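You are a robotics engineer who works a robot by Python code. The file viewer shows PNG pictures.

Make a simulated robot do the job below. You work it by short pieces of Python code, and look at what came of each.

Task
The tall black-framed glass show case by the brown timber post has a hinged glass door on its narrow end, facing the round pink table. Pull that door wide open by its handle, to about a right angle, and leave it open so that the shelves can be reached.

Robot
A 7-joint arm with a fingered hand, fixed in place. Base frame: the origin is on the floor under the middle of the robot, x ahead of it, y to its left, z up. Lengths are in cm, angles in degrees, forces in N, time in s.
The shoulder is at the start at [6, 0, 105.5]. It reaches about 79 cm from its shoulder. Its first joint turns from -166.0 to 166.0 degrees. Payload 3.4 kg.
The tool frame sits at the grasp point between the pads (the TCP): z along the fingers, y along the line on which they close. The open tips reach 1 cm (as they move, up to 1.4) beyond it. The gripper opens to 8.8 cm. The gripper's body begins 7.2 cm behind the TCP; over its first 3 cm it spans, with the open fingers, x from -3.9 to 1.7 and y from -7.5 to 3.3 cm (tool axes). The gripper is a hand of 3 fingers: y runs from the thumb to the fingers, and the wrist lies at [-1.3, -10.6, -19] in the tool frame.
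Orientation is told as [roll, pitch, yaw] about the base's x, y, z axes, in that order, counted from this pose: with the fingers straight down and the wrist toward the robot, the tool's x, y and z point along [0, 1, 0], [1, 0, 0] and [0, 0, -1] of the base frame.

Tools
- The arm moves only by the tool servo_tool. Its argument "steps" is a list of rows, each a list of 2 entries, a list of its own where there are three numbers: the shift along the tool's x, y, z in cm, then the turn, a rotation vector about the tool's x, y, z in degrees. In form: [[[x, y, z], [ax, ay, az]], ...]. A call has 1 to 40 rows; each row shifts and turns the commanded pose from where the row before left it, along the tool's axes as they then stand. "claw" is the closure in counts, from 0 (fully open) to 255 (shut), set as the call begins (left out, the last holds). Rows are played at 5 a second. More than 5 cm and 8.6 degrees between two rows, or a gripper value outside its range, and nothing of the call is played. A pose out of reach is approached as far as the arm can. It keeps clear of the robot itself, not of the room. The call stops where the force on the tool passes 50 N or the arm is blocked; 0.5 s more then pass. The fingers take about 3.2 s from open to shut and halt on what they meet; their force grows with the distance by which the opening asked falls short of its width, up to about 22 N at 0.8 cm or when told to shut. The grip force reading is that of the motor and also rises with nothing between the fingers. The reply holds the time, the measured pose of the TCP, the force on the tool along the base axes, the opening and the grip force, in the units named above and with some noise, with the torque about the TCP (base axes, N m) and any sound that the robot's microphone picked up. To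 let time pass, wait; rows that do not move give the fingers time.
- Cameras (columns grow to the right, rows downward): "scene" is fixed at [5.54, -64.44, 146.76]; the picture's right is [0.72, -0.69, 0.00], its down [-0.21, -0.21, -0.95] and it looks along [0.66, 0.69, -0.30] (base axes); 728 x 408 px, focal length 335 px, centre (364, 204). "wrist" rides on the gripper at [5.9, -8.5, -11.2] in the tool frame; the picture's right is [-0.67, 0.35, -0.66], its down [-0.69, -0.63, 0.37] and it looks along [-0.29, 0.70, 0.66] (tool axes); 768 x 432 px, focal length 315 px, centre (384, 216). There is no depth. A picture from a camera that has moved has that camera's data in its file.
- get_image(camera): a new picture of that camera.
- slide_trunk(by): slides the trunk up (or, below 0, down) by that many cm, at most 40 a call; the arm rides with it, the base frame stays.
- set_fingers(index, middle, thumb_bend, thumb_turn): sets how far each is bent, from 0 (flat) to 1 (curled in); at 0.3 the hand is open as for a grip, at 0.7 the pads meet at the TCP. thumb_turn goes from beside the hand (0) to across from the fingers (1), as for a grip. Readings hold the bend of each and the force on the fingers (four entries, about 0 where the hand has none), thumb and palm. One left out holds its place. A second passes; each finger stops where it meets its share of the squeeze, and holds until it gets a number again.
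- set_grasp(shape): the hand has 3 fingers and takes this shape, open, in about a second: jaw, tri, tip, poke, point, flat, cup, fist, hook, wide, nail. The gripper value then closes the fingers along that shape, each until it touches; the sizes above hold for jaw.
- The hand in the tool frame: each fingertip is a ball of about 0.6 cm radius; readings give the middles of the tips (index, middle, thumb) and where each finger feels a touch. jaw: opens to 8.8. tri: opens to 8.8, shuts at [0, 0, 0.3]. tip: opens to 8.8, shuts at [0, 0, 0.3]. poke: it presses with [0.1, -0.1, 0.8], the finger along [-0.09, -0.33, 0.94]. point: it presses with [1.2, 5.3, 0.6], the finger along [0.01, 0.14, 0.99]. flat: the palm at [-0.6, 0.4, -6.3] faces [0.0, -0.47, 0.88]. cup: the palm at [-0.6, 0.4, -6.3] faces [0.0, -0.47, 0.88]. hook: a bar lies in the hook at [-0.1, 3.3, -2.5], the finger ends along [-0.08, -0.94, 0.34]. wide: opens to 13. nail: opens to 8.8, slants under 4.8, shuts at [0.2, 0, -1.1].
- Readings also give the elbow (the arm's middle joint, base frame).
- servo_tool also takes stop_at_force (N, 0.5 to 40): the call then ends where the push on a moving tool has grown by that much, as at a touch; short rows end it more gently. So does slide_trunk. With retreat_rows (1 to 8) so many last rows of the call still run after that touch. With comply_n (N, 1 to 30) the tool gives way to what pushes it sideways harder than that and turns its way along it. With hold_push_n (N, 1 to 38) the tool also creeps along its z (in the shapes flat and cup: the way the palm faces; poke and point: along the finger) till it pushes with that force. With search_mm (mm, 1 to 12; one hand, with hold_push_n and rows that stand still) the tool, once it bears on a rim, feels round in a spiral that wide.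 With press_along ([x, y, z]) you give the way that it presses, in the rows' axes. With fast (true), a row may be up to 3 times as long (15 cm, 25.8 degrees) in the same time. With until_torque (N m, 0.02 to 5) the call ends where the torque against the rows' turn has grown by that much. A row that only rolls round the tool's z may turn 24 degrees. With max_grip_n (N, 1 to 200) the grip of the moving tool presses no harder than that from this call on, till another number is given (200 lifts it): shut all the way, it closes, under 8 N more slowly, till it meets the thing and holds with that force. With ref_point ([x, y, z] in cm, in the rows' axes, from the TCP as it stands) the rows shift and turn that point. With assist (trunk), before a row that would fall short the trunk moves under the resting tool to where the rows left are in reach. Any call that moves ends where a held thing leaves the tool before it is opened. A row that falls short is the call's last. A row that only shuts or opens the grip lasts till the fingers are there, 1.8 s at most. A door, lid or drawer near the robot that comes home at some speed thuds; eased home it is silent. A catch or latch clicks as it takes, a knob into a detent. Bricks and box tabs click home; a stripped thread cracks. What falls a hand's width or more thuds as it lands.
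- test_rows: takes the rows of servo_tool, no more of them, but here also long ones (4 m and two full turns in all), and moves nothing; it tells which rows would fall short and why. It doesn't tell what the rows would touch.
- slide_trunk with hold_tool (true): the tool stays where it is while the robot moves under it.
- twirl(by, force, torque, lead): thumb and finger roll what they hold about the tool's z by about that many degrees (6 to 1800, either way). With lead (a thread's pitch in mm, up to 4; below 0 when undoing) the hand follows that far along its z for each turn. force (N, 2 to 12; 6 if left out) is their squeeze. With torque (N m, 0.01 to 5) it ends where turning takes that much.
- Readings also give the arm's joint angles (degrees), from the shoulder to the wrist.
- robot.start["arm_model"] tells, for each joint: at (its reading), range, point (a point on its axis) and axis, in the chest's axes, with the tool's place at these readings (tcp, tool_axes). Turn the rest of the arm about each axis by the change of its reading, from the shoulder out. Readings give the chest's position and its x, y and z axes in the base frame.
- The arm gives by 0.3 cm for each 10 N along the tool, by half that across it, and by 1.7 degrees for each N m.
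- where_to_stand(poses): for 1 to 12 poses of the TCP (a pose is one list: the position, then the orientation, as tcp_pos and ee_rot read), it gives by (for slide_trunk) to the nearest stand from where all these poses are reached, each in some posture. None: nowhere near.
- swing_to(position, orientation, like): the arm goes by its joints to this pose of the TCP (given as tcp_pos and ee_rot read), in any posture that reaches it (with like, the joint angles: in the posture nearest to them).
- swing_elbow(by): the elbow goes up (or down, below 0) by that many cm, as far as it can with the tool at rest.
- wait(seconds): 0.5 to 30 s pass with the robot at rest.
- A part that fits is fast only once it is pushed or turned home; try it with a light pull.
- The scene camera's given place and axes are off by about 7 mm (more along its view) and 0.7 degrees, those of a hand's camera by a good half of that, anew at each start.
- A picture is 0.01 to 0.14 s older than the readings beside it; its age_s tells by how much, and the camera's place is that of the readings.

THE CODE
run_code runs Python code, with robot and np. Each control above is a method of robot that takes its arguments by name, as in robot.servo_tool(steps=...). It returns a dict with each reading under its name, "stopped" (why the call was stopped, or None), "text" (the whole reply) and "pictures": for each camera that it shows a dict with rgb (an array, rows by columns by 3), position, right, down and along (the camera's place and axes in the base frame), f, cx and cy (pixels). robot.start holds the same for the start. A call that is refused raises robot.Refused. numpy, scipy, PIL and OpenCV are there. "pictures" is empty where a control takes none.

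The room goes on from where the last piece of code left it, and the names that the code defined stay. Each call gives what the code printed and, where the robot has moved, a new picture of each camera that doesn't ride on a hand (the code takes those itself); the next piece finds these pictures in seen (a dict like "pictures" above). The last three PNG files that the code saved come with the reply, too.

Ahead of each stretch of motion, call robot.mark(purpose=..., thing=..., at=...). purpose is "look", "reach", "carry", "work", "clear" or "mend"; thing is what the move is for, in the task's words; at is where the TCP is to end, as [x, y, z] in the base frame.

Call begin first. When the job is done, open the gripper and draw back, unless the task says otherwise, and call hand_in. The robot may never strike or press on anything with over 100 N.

Request:
begin()

```text
The code runs in /workdir/runs/start0.
t: 0.0
tcp_pos: [40.41, 20.42, 116.02]
ee_rot: [0.0, -0.1, 0.0]
ft_force: [0.5, -0.8, 0.2]
moment: [-0.02, -0.02, 0.01]
grip_width: 8.74
finger_force: 0.0
shape: jaw
bend: [0.3, 0.3, 0.3, 0.97]
finger forces: [0.0, 0.0, 0.0, 0.1, 0.1, 0.0]
fingertips: [[0.48, 4.86, 0.21], [-0.88, 4.98, 0.33], [0.02, -5.0, 0.07]]
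joint angles: [-29.3, -8.7, 8.1, 98.9, -23.3, 61.2, 43.7]
elbow: [5.19, 0.05, 132.12]
trunk travel left (down, up): [-52.8, 6.2]
chest position: [-0.02, 0.16, 105.39]
chest axes: [[1.0, 0.0004, 0.0006], [-0.0004, 1.0, -0.0008], [-0.0006, 0.0008, 1.0]]
at 0 s; pictures: scene
```

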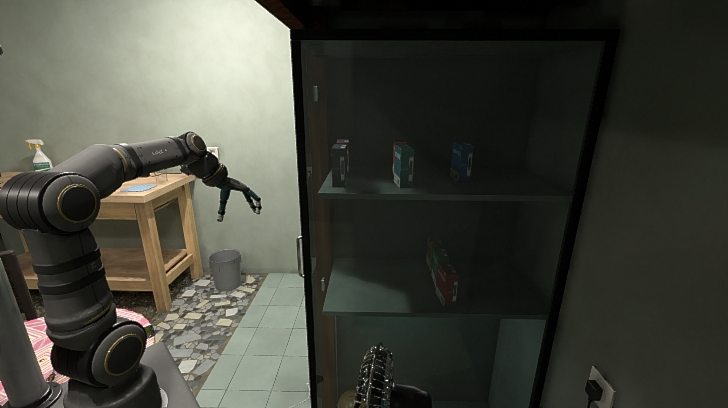

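```python
from PIL import Image
import json
print({k:v for k,v in robot.start.items() if k not in('pictures','text')})
s=robot.get_image(camera='scene'); w=robot.get_image(camera='wrist')
S0=s['pictures']['scene']; W0=w['pictures']['wrist']
for p in (S0,W0): print({k:v for k,v in p.items() if k!='rgb'})
def sv(p,name,box=None,k=2,g=0.6):
    a=p['rgb'] if isinstance(p,dict) else p
    a=(255*(np.asarray(a)/255.)**g).astype(np.uint8)
    im=Image.fromarray(a)
    if box: im=im.crop(box)
    im.resize((int(im.width*k),int(im.height*k)),Image.BICUBIC).save(name)
sv(S0,'s.png');sv(W0,'w.png');sv(S0,'s2.png',(260,180,380,340),6)
```

```text
{'stopped': None, 't': 0.0, 'tcp_pos': [40.41, 20.42, 116.02], 'ee_rot': [0.0, -0.1, 0.0], 'ft_force': [0.5, -0.8, 0.2], 'moment': [-0.02, -0.02, 0.01], 'grip_width': 8.74, 'finger_force': 0.0, 'shape': 'jaw', 'bend': [0.3, 0.3, 0.3, 0.97], 'finger forces': [0.0, 0.0, 0.0, 0.1, 0.1, 0.0], 'fingertips': [[0.48, 4.86, 0.21], [-0.88, 4.98, 0.33], [0.02, -5.0, 0.07]], 'joint angles': [-29.3, -8.7, 8.1, 98.9, -23.3, 61.2, 43.7], 'elbow': [5.19, 0.05, 132.12], 'trunk travel left (down, up)': [-52.8, 6.2], 'chest position': [-0.02, 0.16, 105.39], 'chest axes': [[1.0, 0.0004, 0.0006], [-0.0004, 1.0, -0.0008], [-0.0006, 0.0008, 1.0]], 'arm_model': {'at': [-29.25, -8.73, 8.12, 98.88, -23.35, 61.16, 43.71], 'range': [[-164.0, 164.0], [-84.0, 118.0], [-147.0, 147.0], [2.0, 147.0], [-164.0, 164.0], [-115.0, 115.0], [-172.0, 172.0]], 'point': [[6.05, -0.07, -15.32], [6.06, -0.08, 0.03], [5.03, -0.67, 7.75], [5.32, 0.03, 26.28], [13.2, 6.11, 29.67], [30.01, 18.9, 29.58], [34.22, 18.91, 23.99]], 'axis': [[-0.0006, 0.0008, -1.0], [-0.4887, 0.8725, 0.001], [-0.1318, -0.0749, 0.9884], [-0.6056, 0.7955, -0.0204], [0.7957, 0.6056, -0.0041], [-0.5524, 0.7229,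 -0.415], [0.6014, 0.0009, -0.799]], 'slides': [False, False, False, False, False, False, False], 'tcp': [40.59, 20.19, 10.59], 'tool_axes': [[-0.0004, 1.0, 0.0008], [1.0, 0.0004, -0.0006], [-0.0006, 0.0008, -1.0]]}}
{'position': array([  5.54, -64.44, 146.76]), 'right': array([ 0.7223, -0.6916,  0.    ]), 'down': array([-0.2059, -0.215 , -0.9547]), 'along': array([ 0.6602,  0.6895, -0.2977]), 'f': 335.1, 'cx': 364.0, 'cy': 204.0, 'age_s': 0.035}
{'position': array([ 32.  ,  26.34, 127.28]), 'right': array([ 0.349 , -0.6692,  0.656 ]), 'down': array([-0.629 , -0.6862, -0.3654]), 'along': array([ 0.6947, -0.2851, -0.6604]), 'f': 314.9, 'cx': 384.0, 'cy': 216.0, 'age_s': 0.033}
at 0 s; pictures: s.png, w.png, s2.png
```

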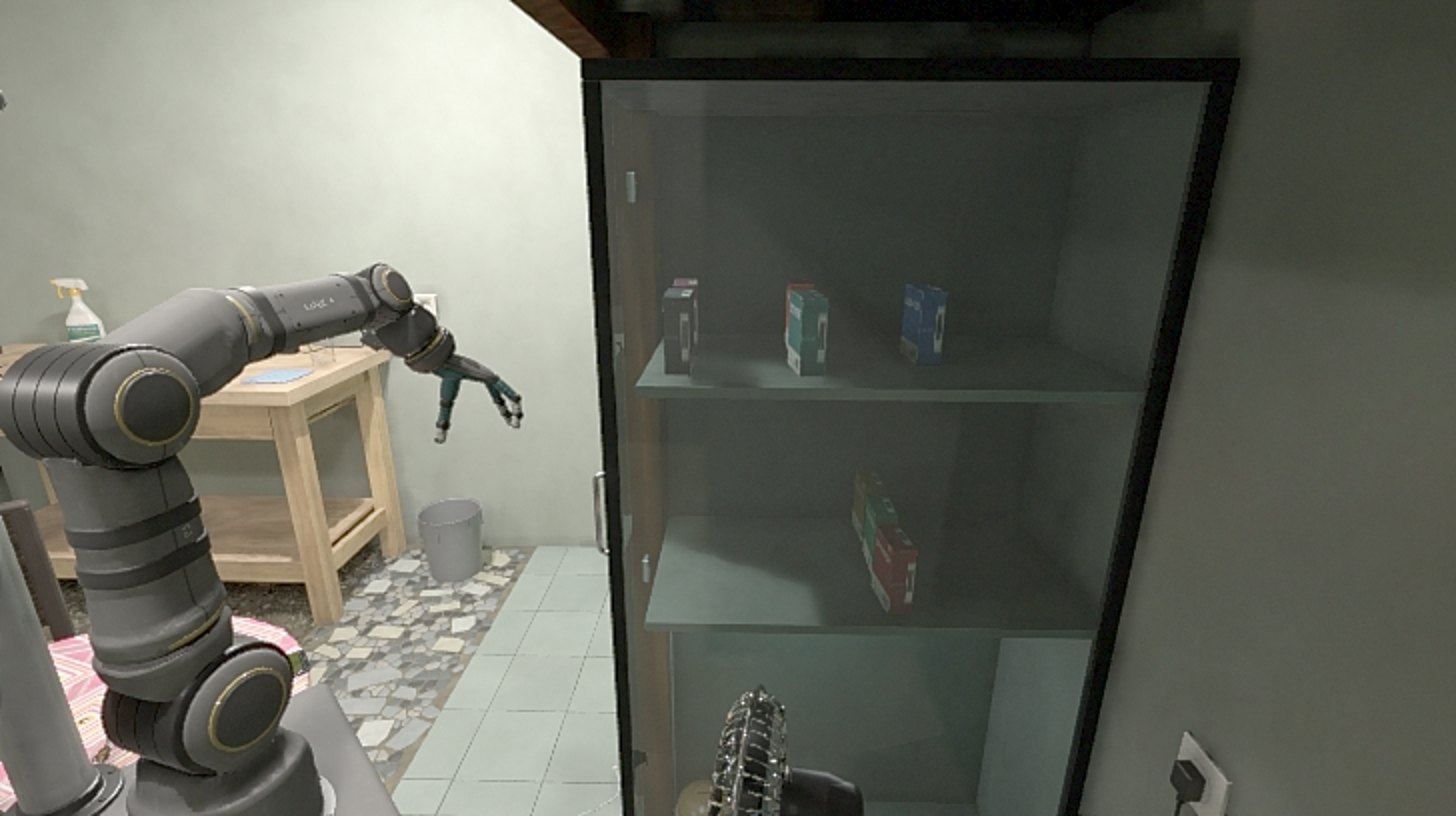

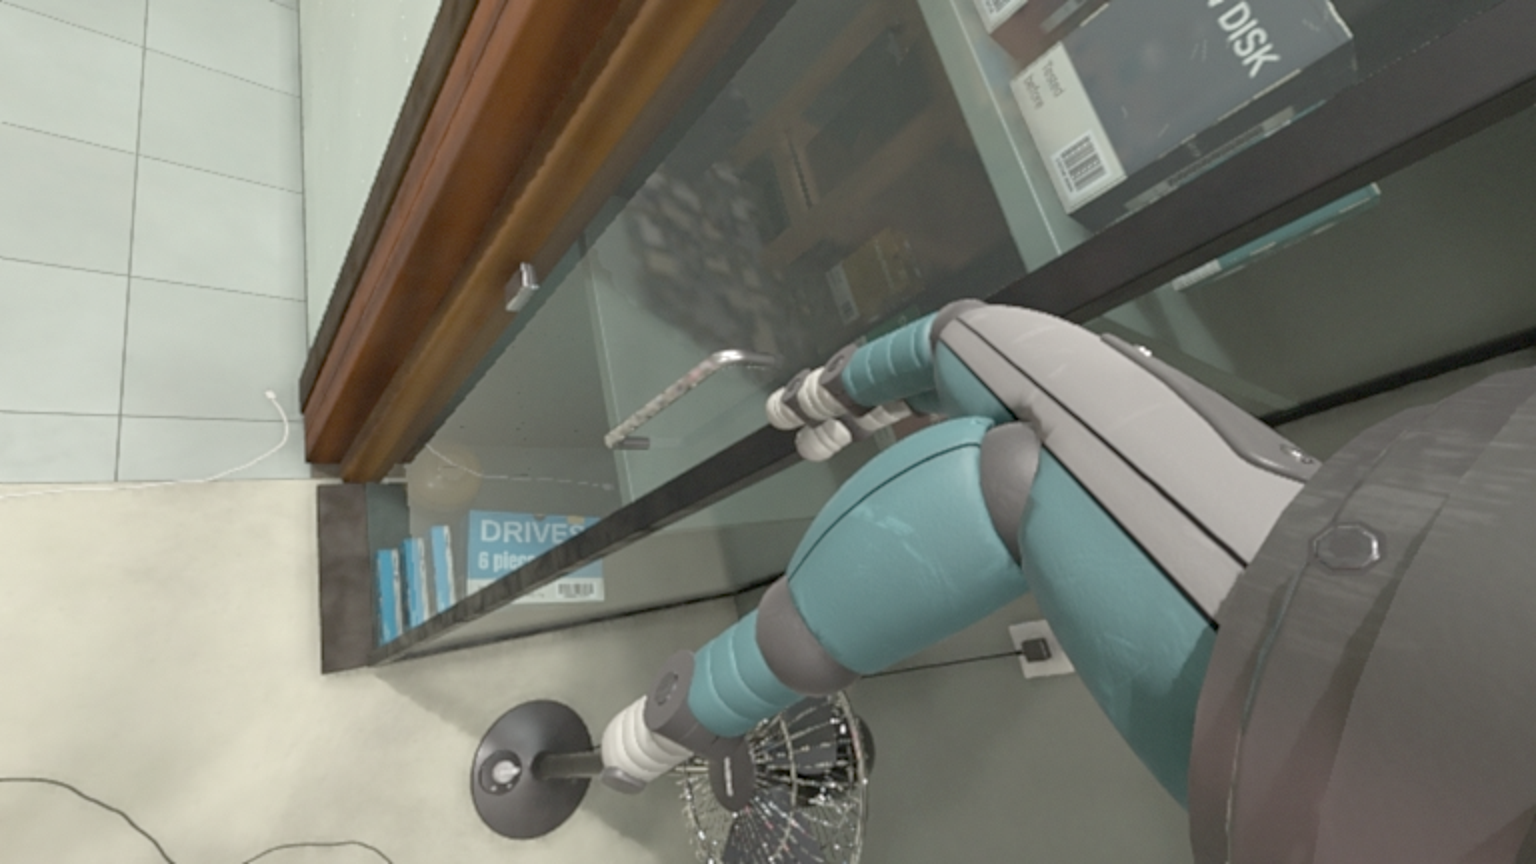

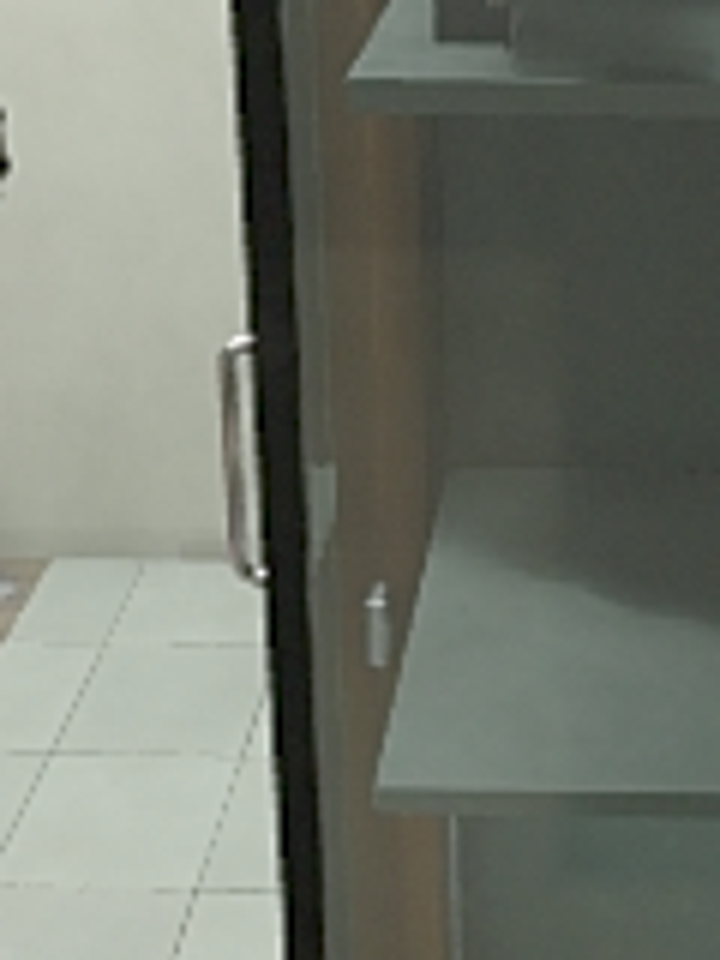

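```python
def ray(p,u,v):
    d=p['along']+p['right']*(u-p['cx'])/p['f']+p['down']*(v-p['cy'])/p['f']
    return np.array(p['position'],float),d/np.linalg.norm(d)
def tri(*rs):
    A=np.zeros((3,3));b=np.zeros(3)
    for o,d in rs:
        M=np.eye(3)-np.outer(d,d);A+=M;b+=M@o
    x=np.linalg.solve(A,b)
    return x.round(2),[round(float(np.linalg.norm(np.cross(x-o,d))),2) for o,d in rs]
def proj(p,X):
    d=np.array(X,float)-p['position'];z=d@p['along']
    return np.array([p['cx']+p['f']*(d@p['right'])/z,p['cy']+p['f']*(d@p['down'])/z])
def onz(p,u,v,z):
    o,d=ray(p,u,v);return (o+d*(z-o[2])/d[2]).round(2)
print('top',tri(ray(S0,298.3,238),ray(W0,362,178)))
print('bot',tri(ray(S0,300.5,275.5),ray(W0,305,220.5)))
print('hinge',tri(ray(S0,323,284.5),ray(W0,261,143.5)))
print('floor corners',onz(W0,161,336,0),onz(W0,158.5,242.5,0),onz(W0,368,297,0),onz(W0,153,231,0),onz(W0,151,206,0))
sv(W0,'w2.png',(230,110,430,250),6,0.8); sv(S0,'s2.png',(280,20,380,200),6)
```

```text
top (array([ 58.17,  20.92, 104.56]), [0.37, 0.37])
bot (array([58.09, 20.81, 91.46]), [0.23, 0.23])
hinge (array([77.18, 34.91, 74.15]), [0.23, 0.23])
floor corners [52.93 19.02  0.  ] [74.96 41.29  0.  ] [115.24 -42.75  -0.  ] [76.88 45.35  0.  ] [83.22 52.36  0.  ]
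at 0 s; pictures: w2.png, s2.png
```

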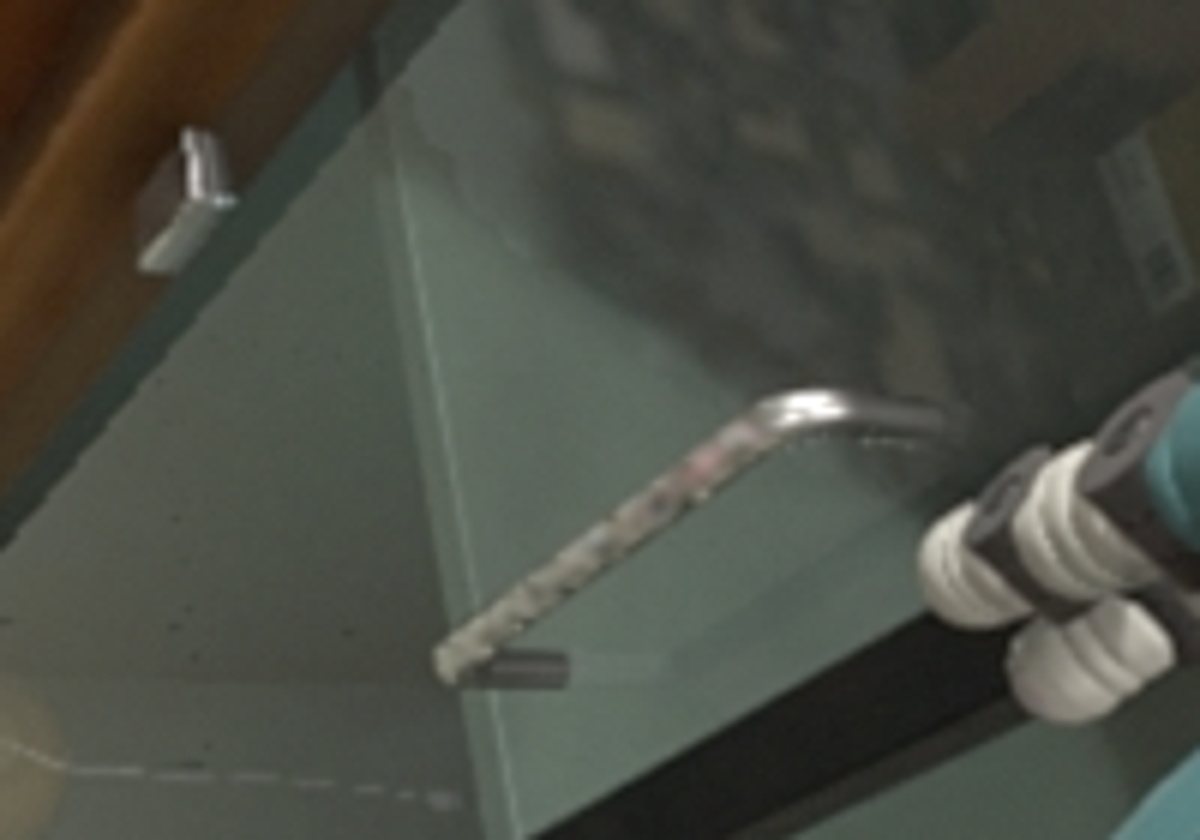

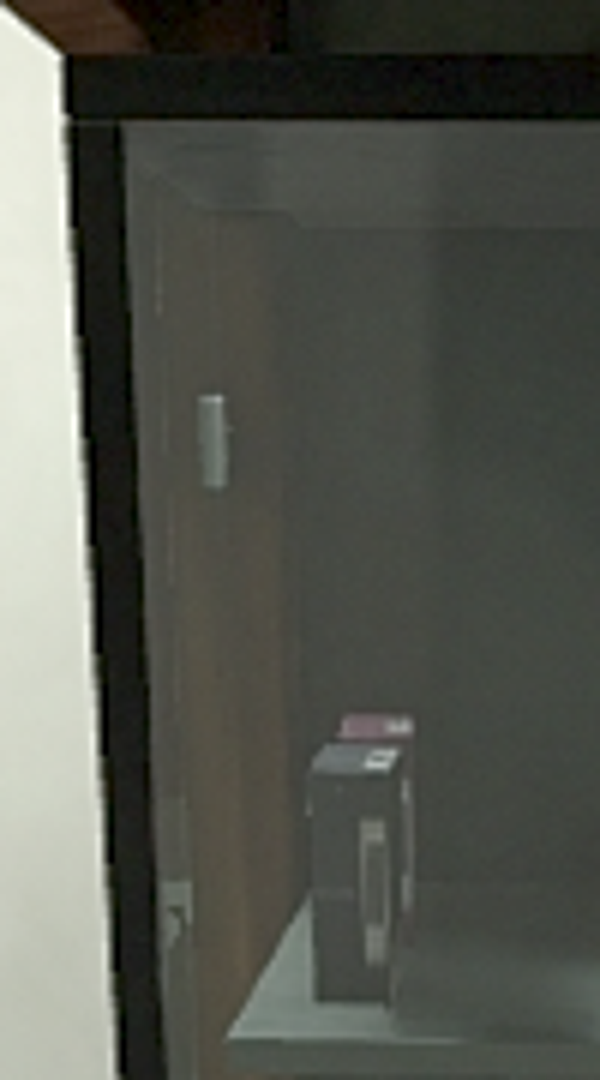

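```python
def az(p,u,v):
    o,d=ray(p,u,v);return np.degrees(np.arctan2(d[1],d[0])).round(2)
def isect(p,a,q,b):
    A=np.array([[np.cos(np.radians(a)),-np.cos(np.radians(b))],[np.sin(np.radians(a)),-np.sin(np.radians(b))]])
    t=np.linalg.solve(A,q['position'][:2]-p['position'][:2]);return (p['position'][:2]+A[:,0]*t[0]).round(2)
print('scene post left',az(S0,291.5,40),az(S0,299,190),az(S0,307.5,335),az(S0,311,405))
print('scene post right',az(S0,300.5,42),az(S0,307,190),az(S0,314,335))
print('scene handle',az(S0,298.2,242),az(S0,299.8,272))
print('scene hinges',az(S0,315.5,93),az(S0,323,284.5))
import cv2
def level(p,a0,el,f=400,W=1200,H=1100,g=0.7):
    a=np.radians(a0);e=np.radians(el)
    al=np.array([np.cos(a)*np.cos(e),np.sin(a)*np.cos(e),np.sin(e)]);r=np.array([np.sin(a),-np.cos(a),0]);dn=np.cross(al,r)
    U,V=np.meshgrid(np.arange(W)-W/2,np.arange(H)-H/2)
    D=al+U[...,None]*r/f+V[...,None]*dn/f
    z=D@p['along'];z=np.where(z>0.01,z,1e-6)
    mx=p['cx']+p['f']*(D@p['right'])/z-.5;my=p['cy']+p['f']*(D@p['down'])/z-.5
    im=cv2.remap(p['rgb'],mx.astype('f4'),my.astype('f4'),cv2.INTER_CUBIC)
    return dict(rgb=im,position=p['position'],right=r,down=dn,along=al,f=f,cx=W/2,cy=H/2)
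def pano(p,a1,a2,e1,e2,k=12):
    A,E=np.meshgrid(np.radians(np.arange(a1,a2,-1/k)),np.radians(np.arange(e1,e2,-1/k)))
    D=np.stack([np.cos(A)*np.cos(E),np.sin(A)*np.cos(E),np.sin(E)],-1)
    z=D@p['along'];z=np.where(z>0.01,z,1e-6)
    mx=p['cx']+p['f']*(D@p['right'])/z-.5;my=p['cy']+p['f']*(D@p['down'])/z-.5
    im=cv2.remap(p['rgb'],mx.astype('f4'),my.astype('f4'),cv2.INTER_CUBIC).copy()
    for a in range(int(a2),int(a1)):
        if a%5==0:
            x=int((a1-a)*k);cv2.line(im,(x,0),(x,12),(255,255,0),1);cv2.putText(im,str(a),(x-10,26),0,.45,(255,255,0))
    return im
sv(pano(W0,50,-50,-5,-85),'p.png',k=1,g=.75)
```

```text
scene post left 57.37 57.59 57.62 57.76
scene post right 56.03 56.22 56.34
scene handle 58.28 58.34
scene hinges 54.07 54.13
at 0 s; pictures: p.png
```

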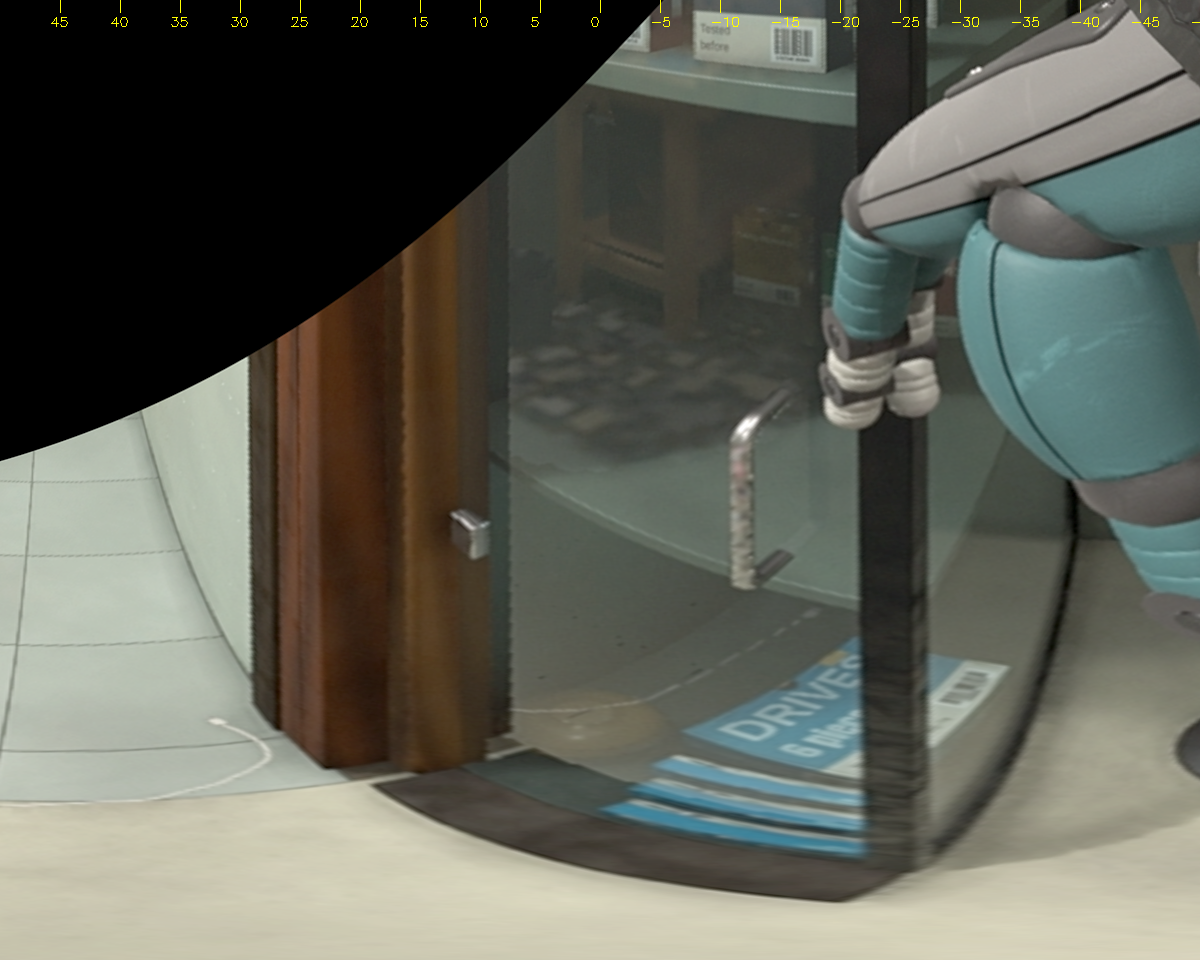

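```python
u=np.array([1,1])/2**.5;n=np.array([-1,1])/2**.5
for nm,a,b in [('post corner',-26,57.6),('handle',-11.9,58.3),('hinge mid',10.8,54.1),('hinge far',12.3,54.3),('hinge near',10.6,54.4)]:
    x=isect(W0,a,S0,b);print(nm,x,(x@u).round(2),(x@n).round(2))
# case direction from the top edge and shelf edges in scene
for (a,b) in [((291,29),(619,29.5)),((318,194),(572,197)),((322.5,311.5),(548,315.5))]:
    nn=np.cross(ray(S0,*a)[1],ray(S0,*b)[1]);d=np.cross(nn,[0,0,1]);print(np.degrees(np.arctan2(d[1],d[0])))
print('handle bases',onz(W0,230+945/6,110+420/6,104.4),onz(W0,230+568/6,110+670/6,91.5))
from scipy.spatial.transform import Rotation as Ro
R0=np.array([[0,1,0],[1,0,0],[0,0,-1.]]).T
def Rof(e): return Ro.from_euler('xyz',e,degrees=True).as_matrix()@R0
def eof(R): return Ro.from_matrix(R@R0.T).as_euler('xyz',degrees=True)
am=robot.start['arm_model']
def fk(q,chest=np.array([-0.02,0.16,105.39])):
    T=np.eye(4);pts=[]
    for i in range(7):
        p=np.array(am['point'][i]);a=np.array(am['axis'][i]);a=a/np.linalg.norm(a)
        pts.append(T[:3,:3]@p+T[:3,3]+chest)
        R=Ro.from_rotvec(a*np.radians(q[i]-am['at'][i])).as_matrix();M=np.eye(4);M[:3,:3]=R;M[:3,3]=p-R@p;T=T@M
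    return T[:3,:3]@np.array(am['tcp'])+T[:3,3]+chest,T[:3,:3]@np.array(am['tool_axes']).T,np.array(pts)
print(fk(am['at']))
```

```text
post corner [55.79 14.74] 49.87 -29.03
handle [58.2  20.82] 55.88 -26.43
hinge mid [77.54 35.03] 79.6 -30.06
hinge far [77.98 36.36] 80.85 -29.43
hinge near [76.49 34.67] 78.6 -29.57
-43.320662738838344
133.74615843775715
134.56745455473097
handle bases [ 60.84  18.33 104.4 ] [59.95 18.58 91.5 ]
(array([ 40.57,  20.35, 115.98]), array([[-4.e-04,  1.e+00, -6.e-04],
       [ 1.e+00,  4.e-04,  8.e-04],
       [ 8.e-04, -6.e-04, -1.e+00]]), array([[ 6.0300e+00,  9.0000e-02,  9.0070e+01],
       [ 6.0400e+00,  8.0000e-02,  1.0542e+02],
       [ 5.0100e+00, -5.1000e-01,  1.1314e+02],
       [ 5.3000e+00,  1.9000e-01,  1.3167e+02],
       [ 1.3180e+01,  6.2700e+00,  1.3506e+02],
       [ 2.9990e+01,  1.9060e+01,  1.3497e+02],
       [ 3.4200e+01,  1.9070e+01,  1.2938e+02]]))
at 0 s; pictures: none, as the robot has not moved
```

```python
sv(S0,'s2.png',(175,125,275,235),9,.8)
P0=np.array(robot.start['tcp_pos']);Rs=Rof(robot.start['ee_rot'])
for t in robot.start['fingertips']:
    X=P0+Rs@t;print((proj(S0,X)-[175,125])*9,proj(W0,X)*2)
def Rpsi(psi,tilt=0):
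    a=np.radians(psi);z=np.array([np.cos(a),np.sin(a),0]);y=np.array([-np.sin(a),np.cos(a),0]);R=np.array([np.cross(y,z),y,z]).T
    return R@Ro.from_rotvec([0,np.radians(tilt),0]).as_matrix()
from scipy.optimize import least_squares
rng=np.array(am['range'])
def ik(P,R,q0):
    def f(q):
        p,r,_=fk(q);return np.r_[p-P,30*Ro.from_matrix(r@R.T).as_rotvec(),0.002*(q-q0)]
    s=least_squares(f,np.clip(q0,rng[:,0]+.1,rng[:,1]-.1),bounds=rng.T);return s.x,np.linalg.norm(s.fun[:6])
for q4 in (2,5,10,15,20,30):
    q=np.array(am['at']);q[3]=q4;p,r,pts=fk(q);print(q4,np.linalg.norm(pts[5]-pts[1]))
H=np.array([78.1,36.4]);B=np.array([58.2,20.82])
def rot2(a): a=np.radians(a);return np.array([[np.cos(a),-np.sin(a)],[np.sin(a),np.cos(a)]])
def bar(th): return H+rot2(-th)@(B-H)
q=np.array(am['at'])
for th,psi in [(0,5),(15,-5),(30,-15),(45,-25),(60,-30),(68,-30),(75,5),(85,0),(88,5)]:
    q,e=ik(np.r_[bar(th),99],Rpsi(psi),q);print(th,psi,bar(th).round(1),q.round(0),round(e,2),fk(q)[2][3].round(0))
```

```text
[731.00890721 807.32401409] [793.86118813 417.36722756]
[755.62397935 820.49918099] [822.23087555 447.84726695]
[420.12507035 884.29497333] [642.47942354 762.02814089]
2 57.208149674794434
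5 57.342318012159296
10 57.47923065561057
15 57.50755402136027
20 57.427232973323356
30 56.94149436880113
0 5 [58.2 20.8] [-25.  33. -12. 118. -29. -67. -70.] 0.0 [ 22.   7. 125.]
15 -5 [54.8 26.5] [-37.  31.  -6. 121.  -0. -62. -87.] 0.0 [ 19.  10. 126.]
30 -15 [53.1 32.9] [ -47.   36.   -1.  111.   29.  -60. -105.] 0.0 [ 18.  13. 124.]
45 -25 [53.  39.5] [ -53.   48.    5.   89.   51.  -62. -125.] 0.0 [ 19.  17. 120.]
60 -30 [54.7 45.8] [ -55.   65.    9.   56.   62.  -62. -144.] 0.0 [ 20.  21. 113.]
68 -30 [56.2 49. ] [ -57.   81.   12.   28.   66.  -57. -159.] 0.0 [ 20.  22. 106.]
75 5 [57.9 51.6] [ -36.   63.   23.   64.    8.  -37. -117.] 0.0 [ 25.  16. 114.]
85 0 [60.8 54.9] [ -45.   82.   25.   27.   26.  -25. -138.] 0.01 [ 24.  20. 106.]
88 5 [61.8 55.7] [ -46.   88.   23.   14.   18.  -14. -130.] 0.32 [ 23.  20. 103.]
at 0 s; pictures: s2.png
```

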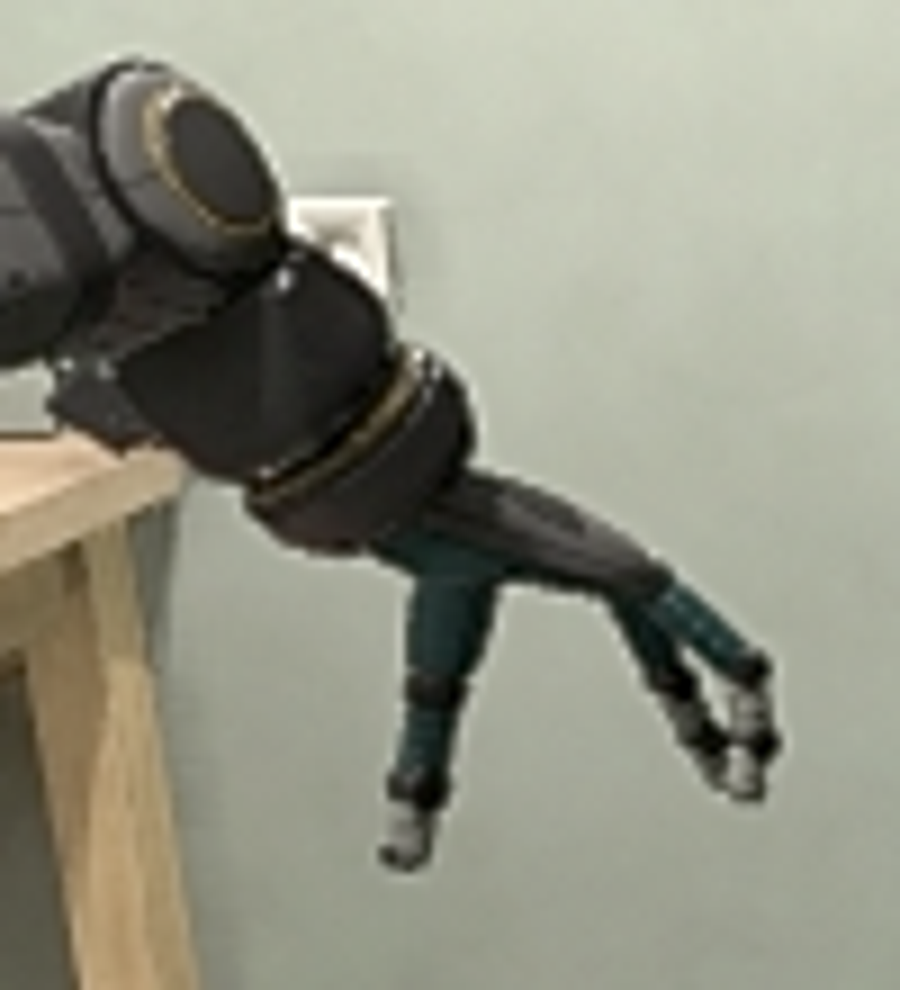

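```python
def rows_of(P,R,poses):
    rows=[]
    for P2,R2 in poses:
        rows.append([(R.T@(P2-P)).tolist(),np.degrees(Ro.from_matrix(R.T@R2).as_rotvec()).tolist()]);P,R=P2,R2
    return rows
def line(P,R,P2,R2,N,ease=True):
    rv=Ro.from_matrix(R.T@R2).as_rotvec();out=[]
    for i in range(1,N+1):
        s=i/N
        if ease: s=0.5*s+0.5*(3*s*s-2*s**3)
        out.append((P+(P2-P)*s,R@Ro.from_rotvec(rv*s).as_matrix()))
    return out
Rg=Rpsi(-10);Pg=np.r_[B,98.5];Ppre=Pg-9*Rg[:,2]
ps=line(P0,Rs,Ppre,Rg,20)
q=np.array(am['at'])
for P,R in ps:
    q,e=ik(P,R,q);print(P.round(1),q.round(0),round(e,2),fk(q)[2][3].round(0))
rows=rows_of(P0,Rs,ps)
print(robot.test_rows(steps=rows)['text'])
more=[(np.r_[bar(th),98.5],Rpsi(-10-20*th/68)) for th in (0,10,20,30,40,50,60,68)]
for P,R in more:
    q,e=ik(P,R,q);print(P.round(1),q.round(0),round(e,2),fk(q)[2][3].round(0))
print(robot.test_rows(steps=rows_of(P0,Rs,ps+more))['text'])
```

```text
[ 40.7  20.5 115.5] [-30.  -9.   9. 101. -26.  59.  44.] 0.0 [  5.   0. 132.]
[ 41.   20.5 114.9] [-30.  -9.  10. 103. -29.  57.  44.] 0.0 [  5.   0. 132.]
[ 41.4  20.6 114.2] [-30.  -9.  11. 105. -34.  55.  44.] 0.0 [  5.   0. 132.]
[ 41.8  20.7 113.4] [-30.  -9.  12. 108. -39.  52.  45.] 0.0 [  5.   0. 132.]
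[ 42.2  20.8 112.5] [-30.  -9.  13. 111. -44.  49.  47.] 0.0 [  5.   0. 132.]
[ 42.7  20.9 111.5] [-30.  -9.  15. 114. -52.  46.  49.] 0.0 [  5.   0. 132.]
[ 43.2  21.  110.5] [-29.  -8.  16. 117. -60.  43.  52.] 0.0 [  5.   1. 132.]
[ 43.8  21.2 109.4] [-29.  -8.  17. 121. -70.  41.  57.] 0.0 [  5.   1. 132.]
[ 44.3  21.3 108.4] [-29.  -6.  18. 124. -81.  40.  63.] 0.0 [  6.   1. 132.]
[ 44.9  21.4 107.3] [-29.  -5.  18. 127. -94.  40.  69.] 0.0 [  6.   2. 132.]
[ 45.4  21.5 106.2] [ -29.   -3.   18.  130. -106.   41.   76.] 0.0 [  7.   2. 132.]
[ 46.   21.6 105.1] [ -28.   -0.   18.  133. -118.   44.   81.] 0.0 [  8.   3. 131.]
[ 46.5  21.8 104. ] [ -28.    3.   18.  135. -129.   47.   85.] 0.0 [ 10.   3. 131.]
[ 47.   21.9 103. ] [ -27.    6.   17.  136. -138.   52.   87.] 0.0 [ 11.   4. 131.]
[ 47.5  22.  102.1] [ -27.   10.   16.  137. -146.   56.   88.] 0.0 [ 12.   4. 131.]
[ 48.   22.1 101.2] [ -26.   13.   15.  138. -154.   60.   88.] 0.0 [ 14.   5. 130.]
[ 48.4  22.2 100.3] [ -26.   16.   13.  138. -160.   63.   87.] 0.0 [ 15.   5. 129.]
[48.8 22.3 99.6] [ -56.   20.  -20.  137. -164.   64.   96.] 0.03 [ 14.   9. 129.]
[49.1 22.3 99. ] [-100.   49.  -66.  137. -164.   59.  130.] 0.06 [  6.  21. 121.]
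[49.3 22.4 98.5] [-106.   69.  -72.  136. -164.   58.  147.] 0.05 [  3.  25. 114.]
every row is in reach
fingertips at the last pose, as now bent (base frame): [[50.4, 27.1, 98.0], [50.6, 27.1, 99.4], [48.6, 17.3, 98.5]]
[58.2 20.8 98.5] [ -91.   96.  -80.  119. -164.   56.  172.] 1.12 [  9.  26. 102.]
[55.8 24.5 98.5] [ -94.   69.  -69.  120. -164.   51.  143.] 0.05 [  8.  25. 114.]
[54.1 28.6 98.5] [-101.   71.  -70.  116. -154.   40.  137.] 0.0 [  5.  25. 113.]
[53.1 32.9 98.5] [-105.   78.  -73.  109. -141.   27.  131.] 0.0 [  2.  26. 110.]
[52.8 37.3 98.5] [-108.   93.  -83.   97. -127.    8.  131.] 0.0 [  1.  26. 103.]
[53.4 41.6 98.5] [-102.  109. -100.   82. -128.  -12.  148.] 0.0 [ 4. 25. 97.]
[54.7 45.8 98.5] [ -89.  111. -113.   60. -135.  -27.  163.] 0.0 [ 9. 25. 97.]
[56.2 49.  98.5] [ -69.  109. -147.   29. -116.  -46.  172.] 0.13 [ 17.  23. 100.]
would fall short: row 21, 22 (row 21: joint 5 at its end (1 is at the shoulder); short by 9.0 cm and 0.0 degrees; another posture of the arm reaches the last pose; with assist the robot looks for a place from which the rows are in reach)
fingertips at the last pose, as now bent (base frame): [[58.9, 53.1, 98.0], [59.0, 53.1, 99.4], [53.8, 44.5, 98.5]]
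at 0 s; pictures: scene
```

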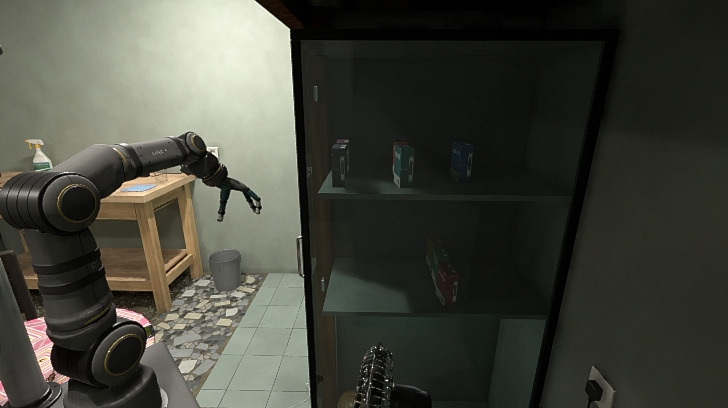

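```python
Ppre=Pg-8*Rg[:,2]
q0=np.array(am['at'])
qp,e=ik(Ppre,Rg,np.array([-38,25,0,135,0,-70,-85.]));print(qp.round(1),e)
for s in np.linspace(0,1,11):
    p,r,pts=fk(q0+(qp-q0)*s);print(p.round(1),'u,n',(p[:2]@u).round(1),(p[:2]@n).round(1),pts[5].round(0),pts[3].round(0))
q=qp
for P,R in more:
    q,e=ik(P,R,q);print(P.round(1),q.round(0),round(e,2),fk(q)[2][3].round(0))
print(eof(Rg))
```

```text
[-35.9  24.7  -3.7 134.8   6.  -69.4 -90.6] 0.00012471785331240413
[ 40.6  20.4 116. ] u,n 43.1 -14.3 [ 30.  19. 135.] [  5.   0. 132.]
[ 42.6  23.  112.6] u,n 46.4 -13.8 [ 32.  20. 131.] [  7.   1. 132.]
[ 44.3  25.3 109.5] u,n 49.2 -13.4 [ 33.  20. 127.] [  8.   2. 132.]
[ 45.8  27.1 106.7] u,n 51.6 -13.2 [ 34.  20. 123.] [  9.   2. 131.]
[ 47.1  28.5 104.2] u,n 53.5 -13.2 [ 34.  20. 120.] [ 11.   3. 131.]
[ 48.4  29.2 102.1] u,n 54.8 -13.6 [ 34.  20. 116.] [ 12.   4. 131.]
[ 49.4  29.2 100.4] u,n 55.6 -14.3 [ 34.  19. 112.] [ 13.   5. 130.]
[50.3 28.4 99.2] u,n 55.7 -15.5 [ 33.  18. 109.] [ 14.   6. 130.]
[50.8 26.9 98.4] u,n 55.0 -16.9 [ 33.  17. 105.] [ 15.   6. 129.]
[50.9 24.8 98.2] u,n 53.5 -18.4 [ 31.  16. 102.] [ 16.   7. 128.]
[50.3 22.2 98.5] u,n 51.3 -19.9 [ 30.  15. 100.] [ 18.   8. 128.]
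[58.2 20.8 98.5] [-30.  33.  -7. 120.  -3. -62. -85.] 0.0 [ 21.   8. 126.]
[55.8 24.5 98.5] [-36.  32.  -4. 120.  10. -62. -93.] 0.0 [ 20.  10. 126.]
[54.1 28.6 98.5] [ -42.   34.   -1.  116.   23.  -62. -101.] 0.0 [ 19.  12. 125.]
[53.1 32.9 98.5] [ -46.   38.    2.  109.   34.  -62. -109.] 0.0 [ 19.  14. 124.]
[52.8 37.3 98.5] [ -50.   44.    5.   97.   44.  -62. -118.] 0.0 [ 19.  16. 122.]
[53.4 41.6 98.5] [ -53.   52.    7.   82.   52.  -62. -129.] 0.0 [ 19.  18. 119.]
[54.7 45.8 98.5] [ -55.   64.    9.   60.   59.  -61. -141.] 0.0 [ 20.  21. 114.]
[56.2 49.  98.5] [ -57.   82.   13.   27.   65.  -58. -159.] 0.0 [ 20.  22. 106.]
[-90.   0.  80.]
at 0 s; pictures: none, as the robot has not moved
```

```python
robot.mark(purpose='reach',thing='handle of the glass door',at=Pg.tolist())
r=robot.swing_to(position=Ppre.tolist(),orientation=eof(Rg).tolist(),like=qp.tolist())
print(r['text'])
W1=robot.get_image(camera='wrist')['pictures']['wrist'];sv(W1,'w.png',g=.8)
sv(pano(W1,70,-30,45,-35),'p.png',k=1,g=.75)
print({k:v for k,v in W1.items() if k!='rgb'})
```

```text
t: 3.2
tcp_pos: [50.29, 22.27, 98.46]
ee_rot: [-90.2, 0.0, 79.9]
ft_force: [-0.1, -0.1, 0.0]
moment: [-0.02, -0.01, -0.01]
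grip_width: 8.77
finger_force: 0.0
shape: jaw
bend: [0.3, 0.3, 0.3, 0.97]
finger forces: [0.1, 0.1, 0.1, 0.0, 0.0, 0.0]
fingertips: [[0.48, 4.86, 0.21], [-0.88, 4.98, 0.33], [0.02, -5.0, 0.07]]
joint angles: [-36.9, 25.2, -4.5, 134.6, 6.2, -69.7, -90.3]
elbow: [17.51, 8.46, 127.5]
trunk travel left (down, up): [-52.8, 6.2]
chest position: [0.0, 0.18, 105.4]
chest axes: [[1.0, 0.0, 0.0004], [0.0, 1.0, -0.0009], [-0.0004, 0.0009, 1.0]]
{'position': array([37.87, 15.85, 92.6 ]), 'right': array([-0.587 ,  0.4583,  0.6675]), 'down': array([ 0.2474, -0.6834,  0.6868]), 'along': array([0.7709, 0.5683, 0.2878]), 'f': 314.9, 'cx': 384.0, 'cy': 216.0, 'age_s': 0.045}
at 3 s; pictures: scene, w.png, p.png
```

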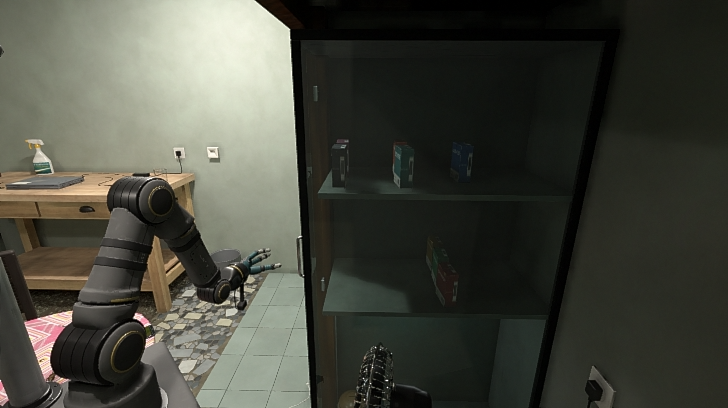

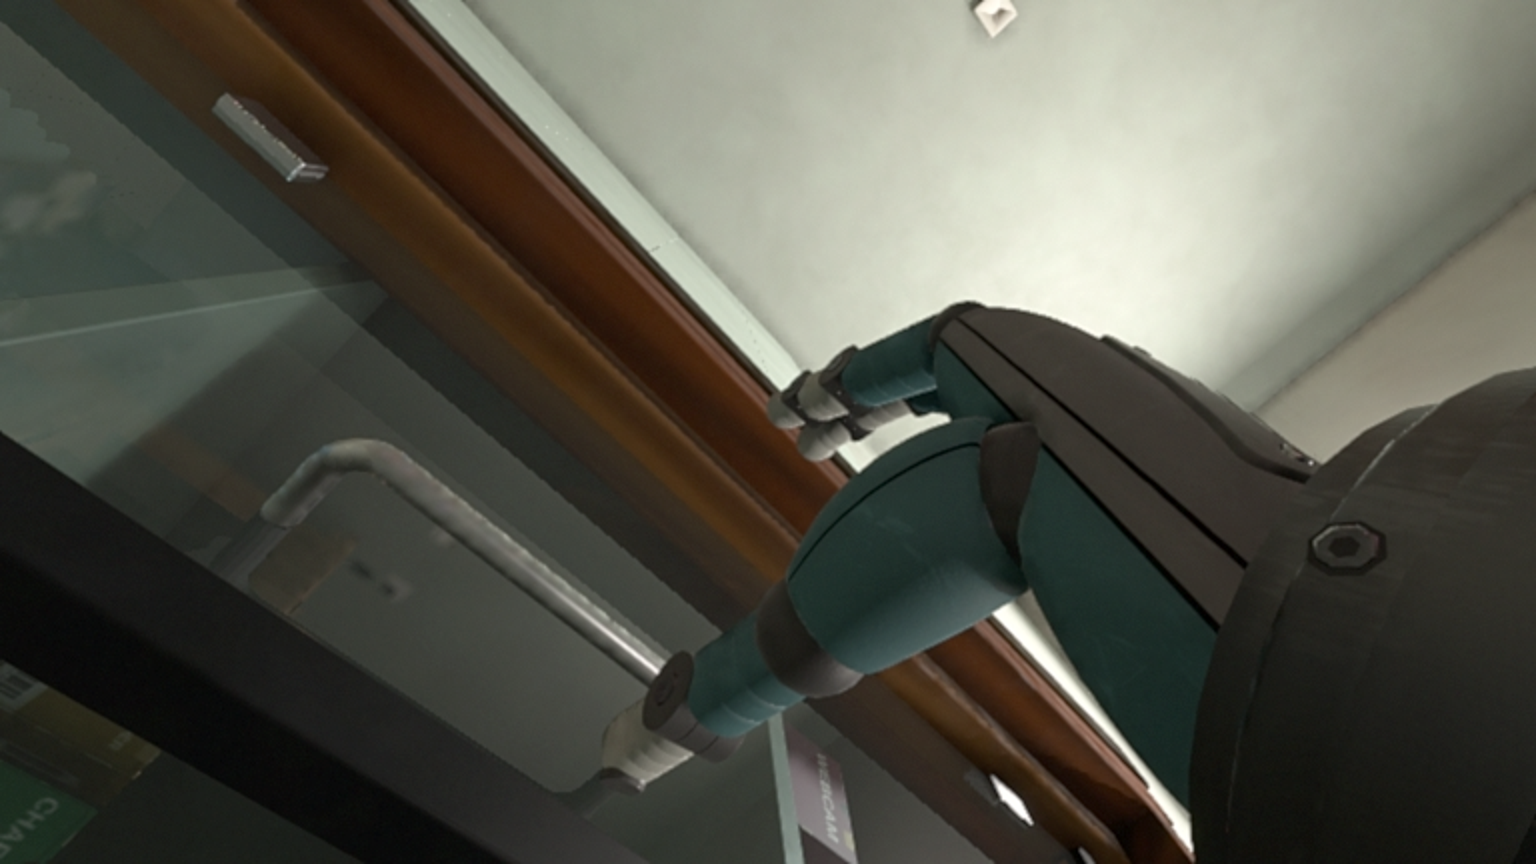

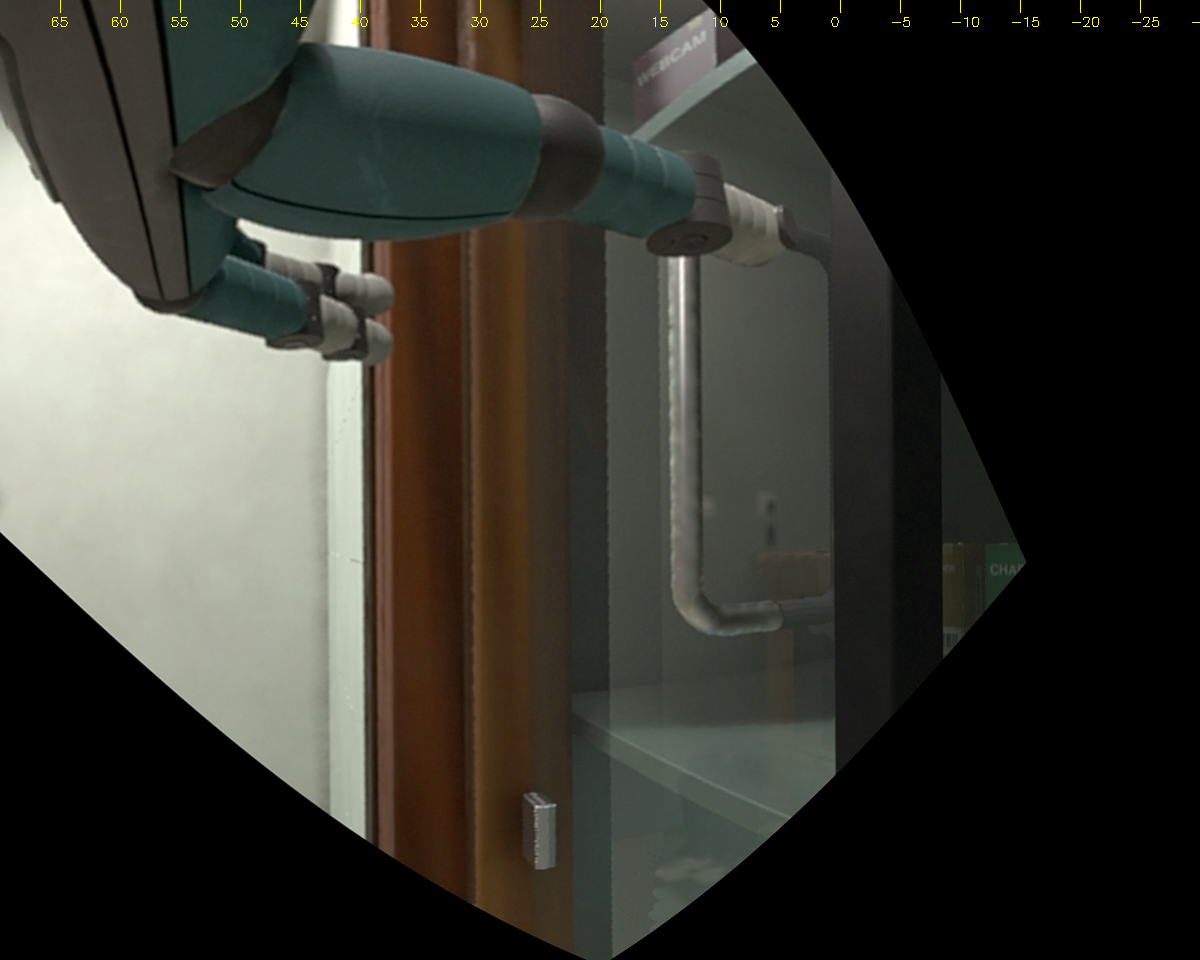

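```python
A0=lambda x:50-x/12;A1=lambda x:70-x/12
for nm,a,b in [('post corner',912,892),('post inner',860,835),('bar',742.5,685),('base',790,778),('hinge far-out',451,523),('hinge near-out',471,535),('hinge near-in',489,555),('glass edge',458,527)]:
    x=isect(W0,A0(a),W1,A1(b));print(nm,x,(x@u).round(2),(x@n).round(2))
print(tri(ray(W0,230+568/6,110+670/6),ray(W1,137,258)))
print(tri(ray(W0,230+945/6,110+420/6),ray(W1,306,391)))
S1=seen['scene'];sv(S1,'s2.png',(190,220,320,320),8,.7)
sv(W1,'w2.png',(90,30,190,110),10,.7)
P1=np.array(r['tcp_pos']);R1=Rof(r['ee_rot'])
for t in r['fingertips']:
    X=P1+R1@t;print((proj(S1,X)-[190,220])*8)
```

```text
post corner [56.38 14.45] 50.08 -29.65
post inner [58.04 16.  ] 52.35 -29.73
bar [58.92 20.68] 56.29 -27.04
base [61.47 17.98] 56.18 -30.75
hinge far-out [80.47 37.01] 83.07 -30.73
hinge near-out [78.54 35.18] 80.41 -30.66
hinge near-in [79.17 34.02] 80.04 -31.93
glass edge [79.72 36.34] 82.07 -30.67
(array([61.24, 18.13, 89.9 ]), [0.11, 0.11])
(array([ 61.6 ,  17.82, 103.86]), [0.3, 0.3])
[642.07760937 306.43855806]
[641.07749495 273.86249692]
[725.25347172 395.95246525]
at 3 s; pictures: s2.png, w2.png
```

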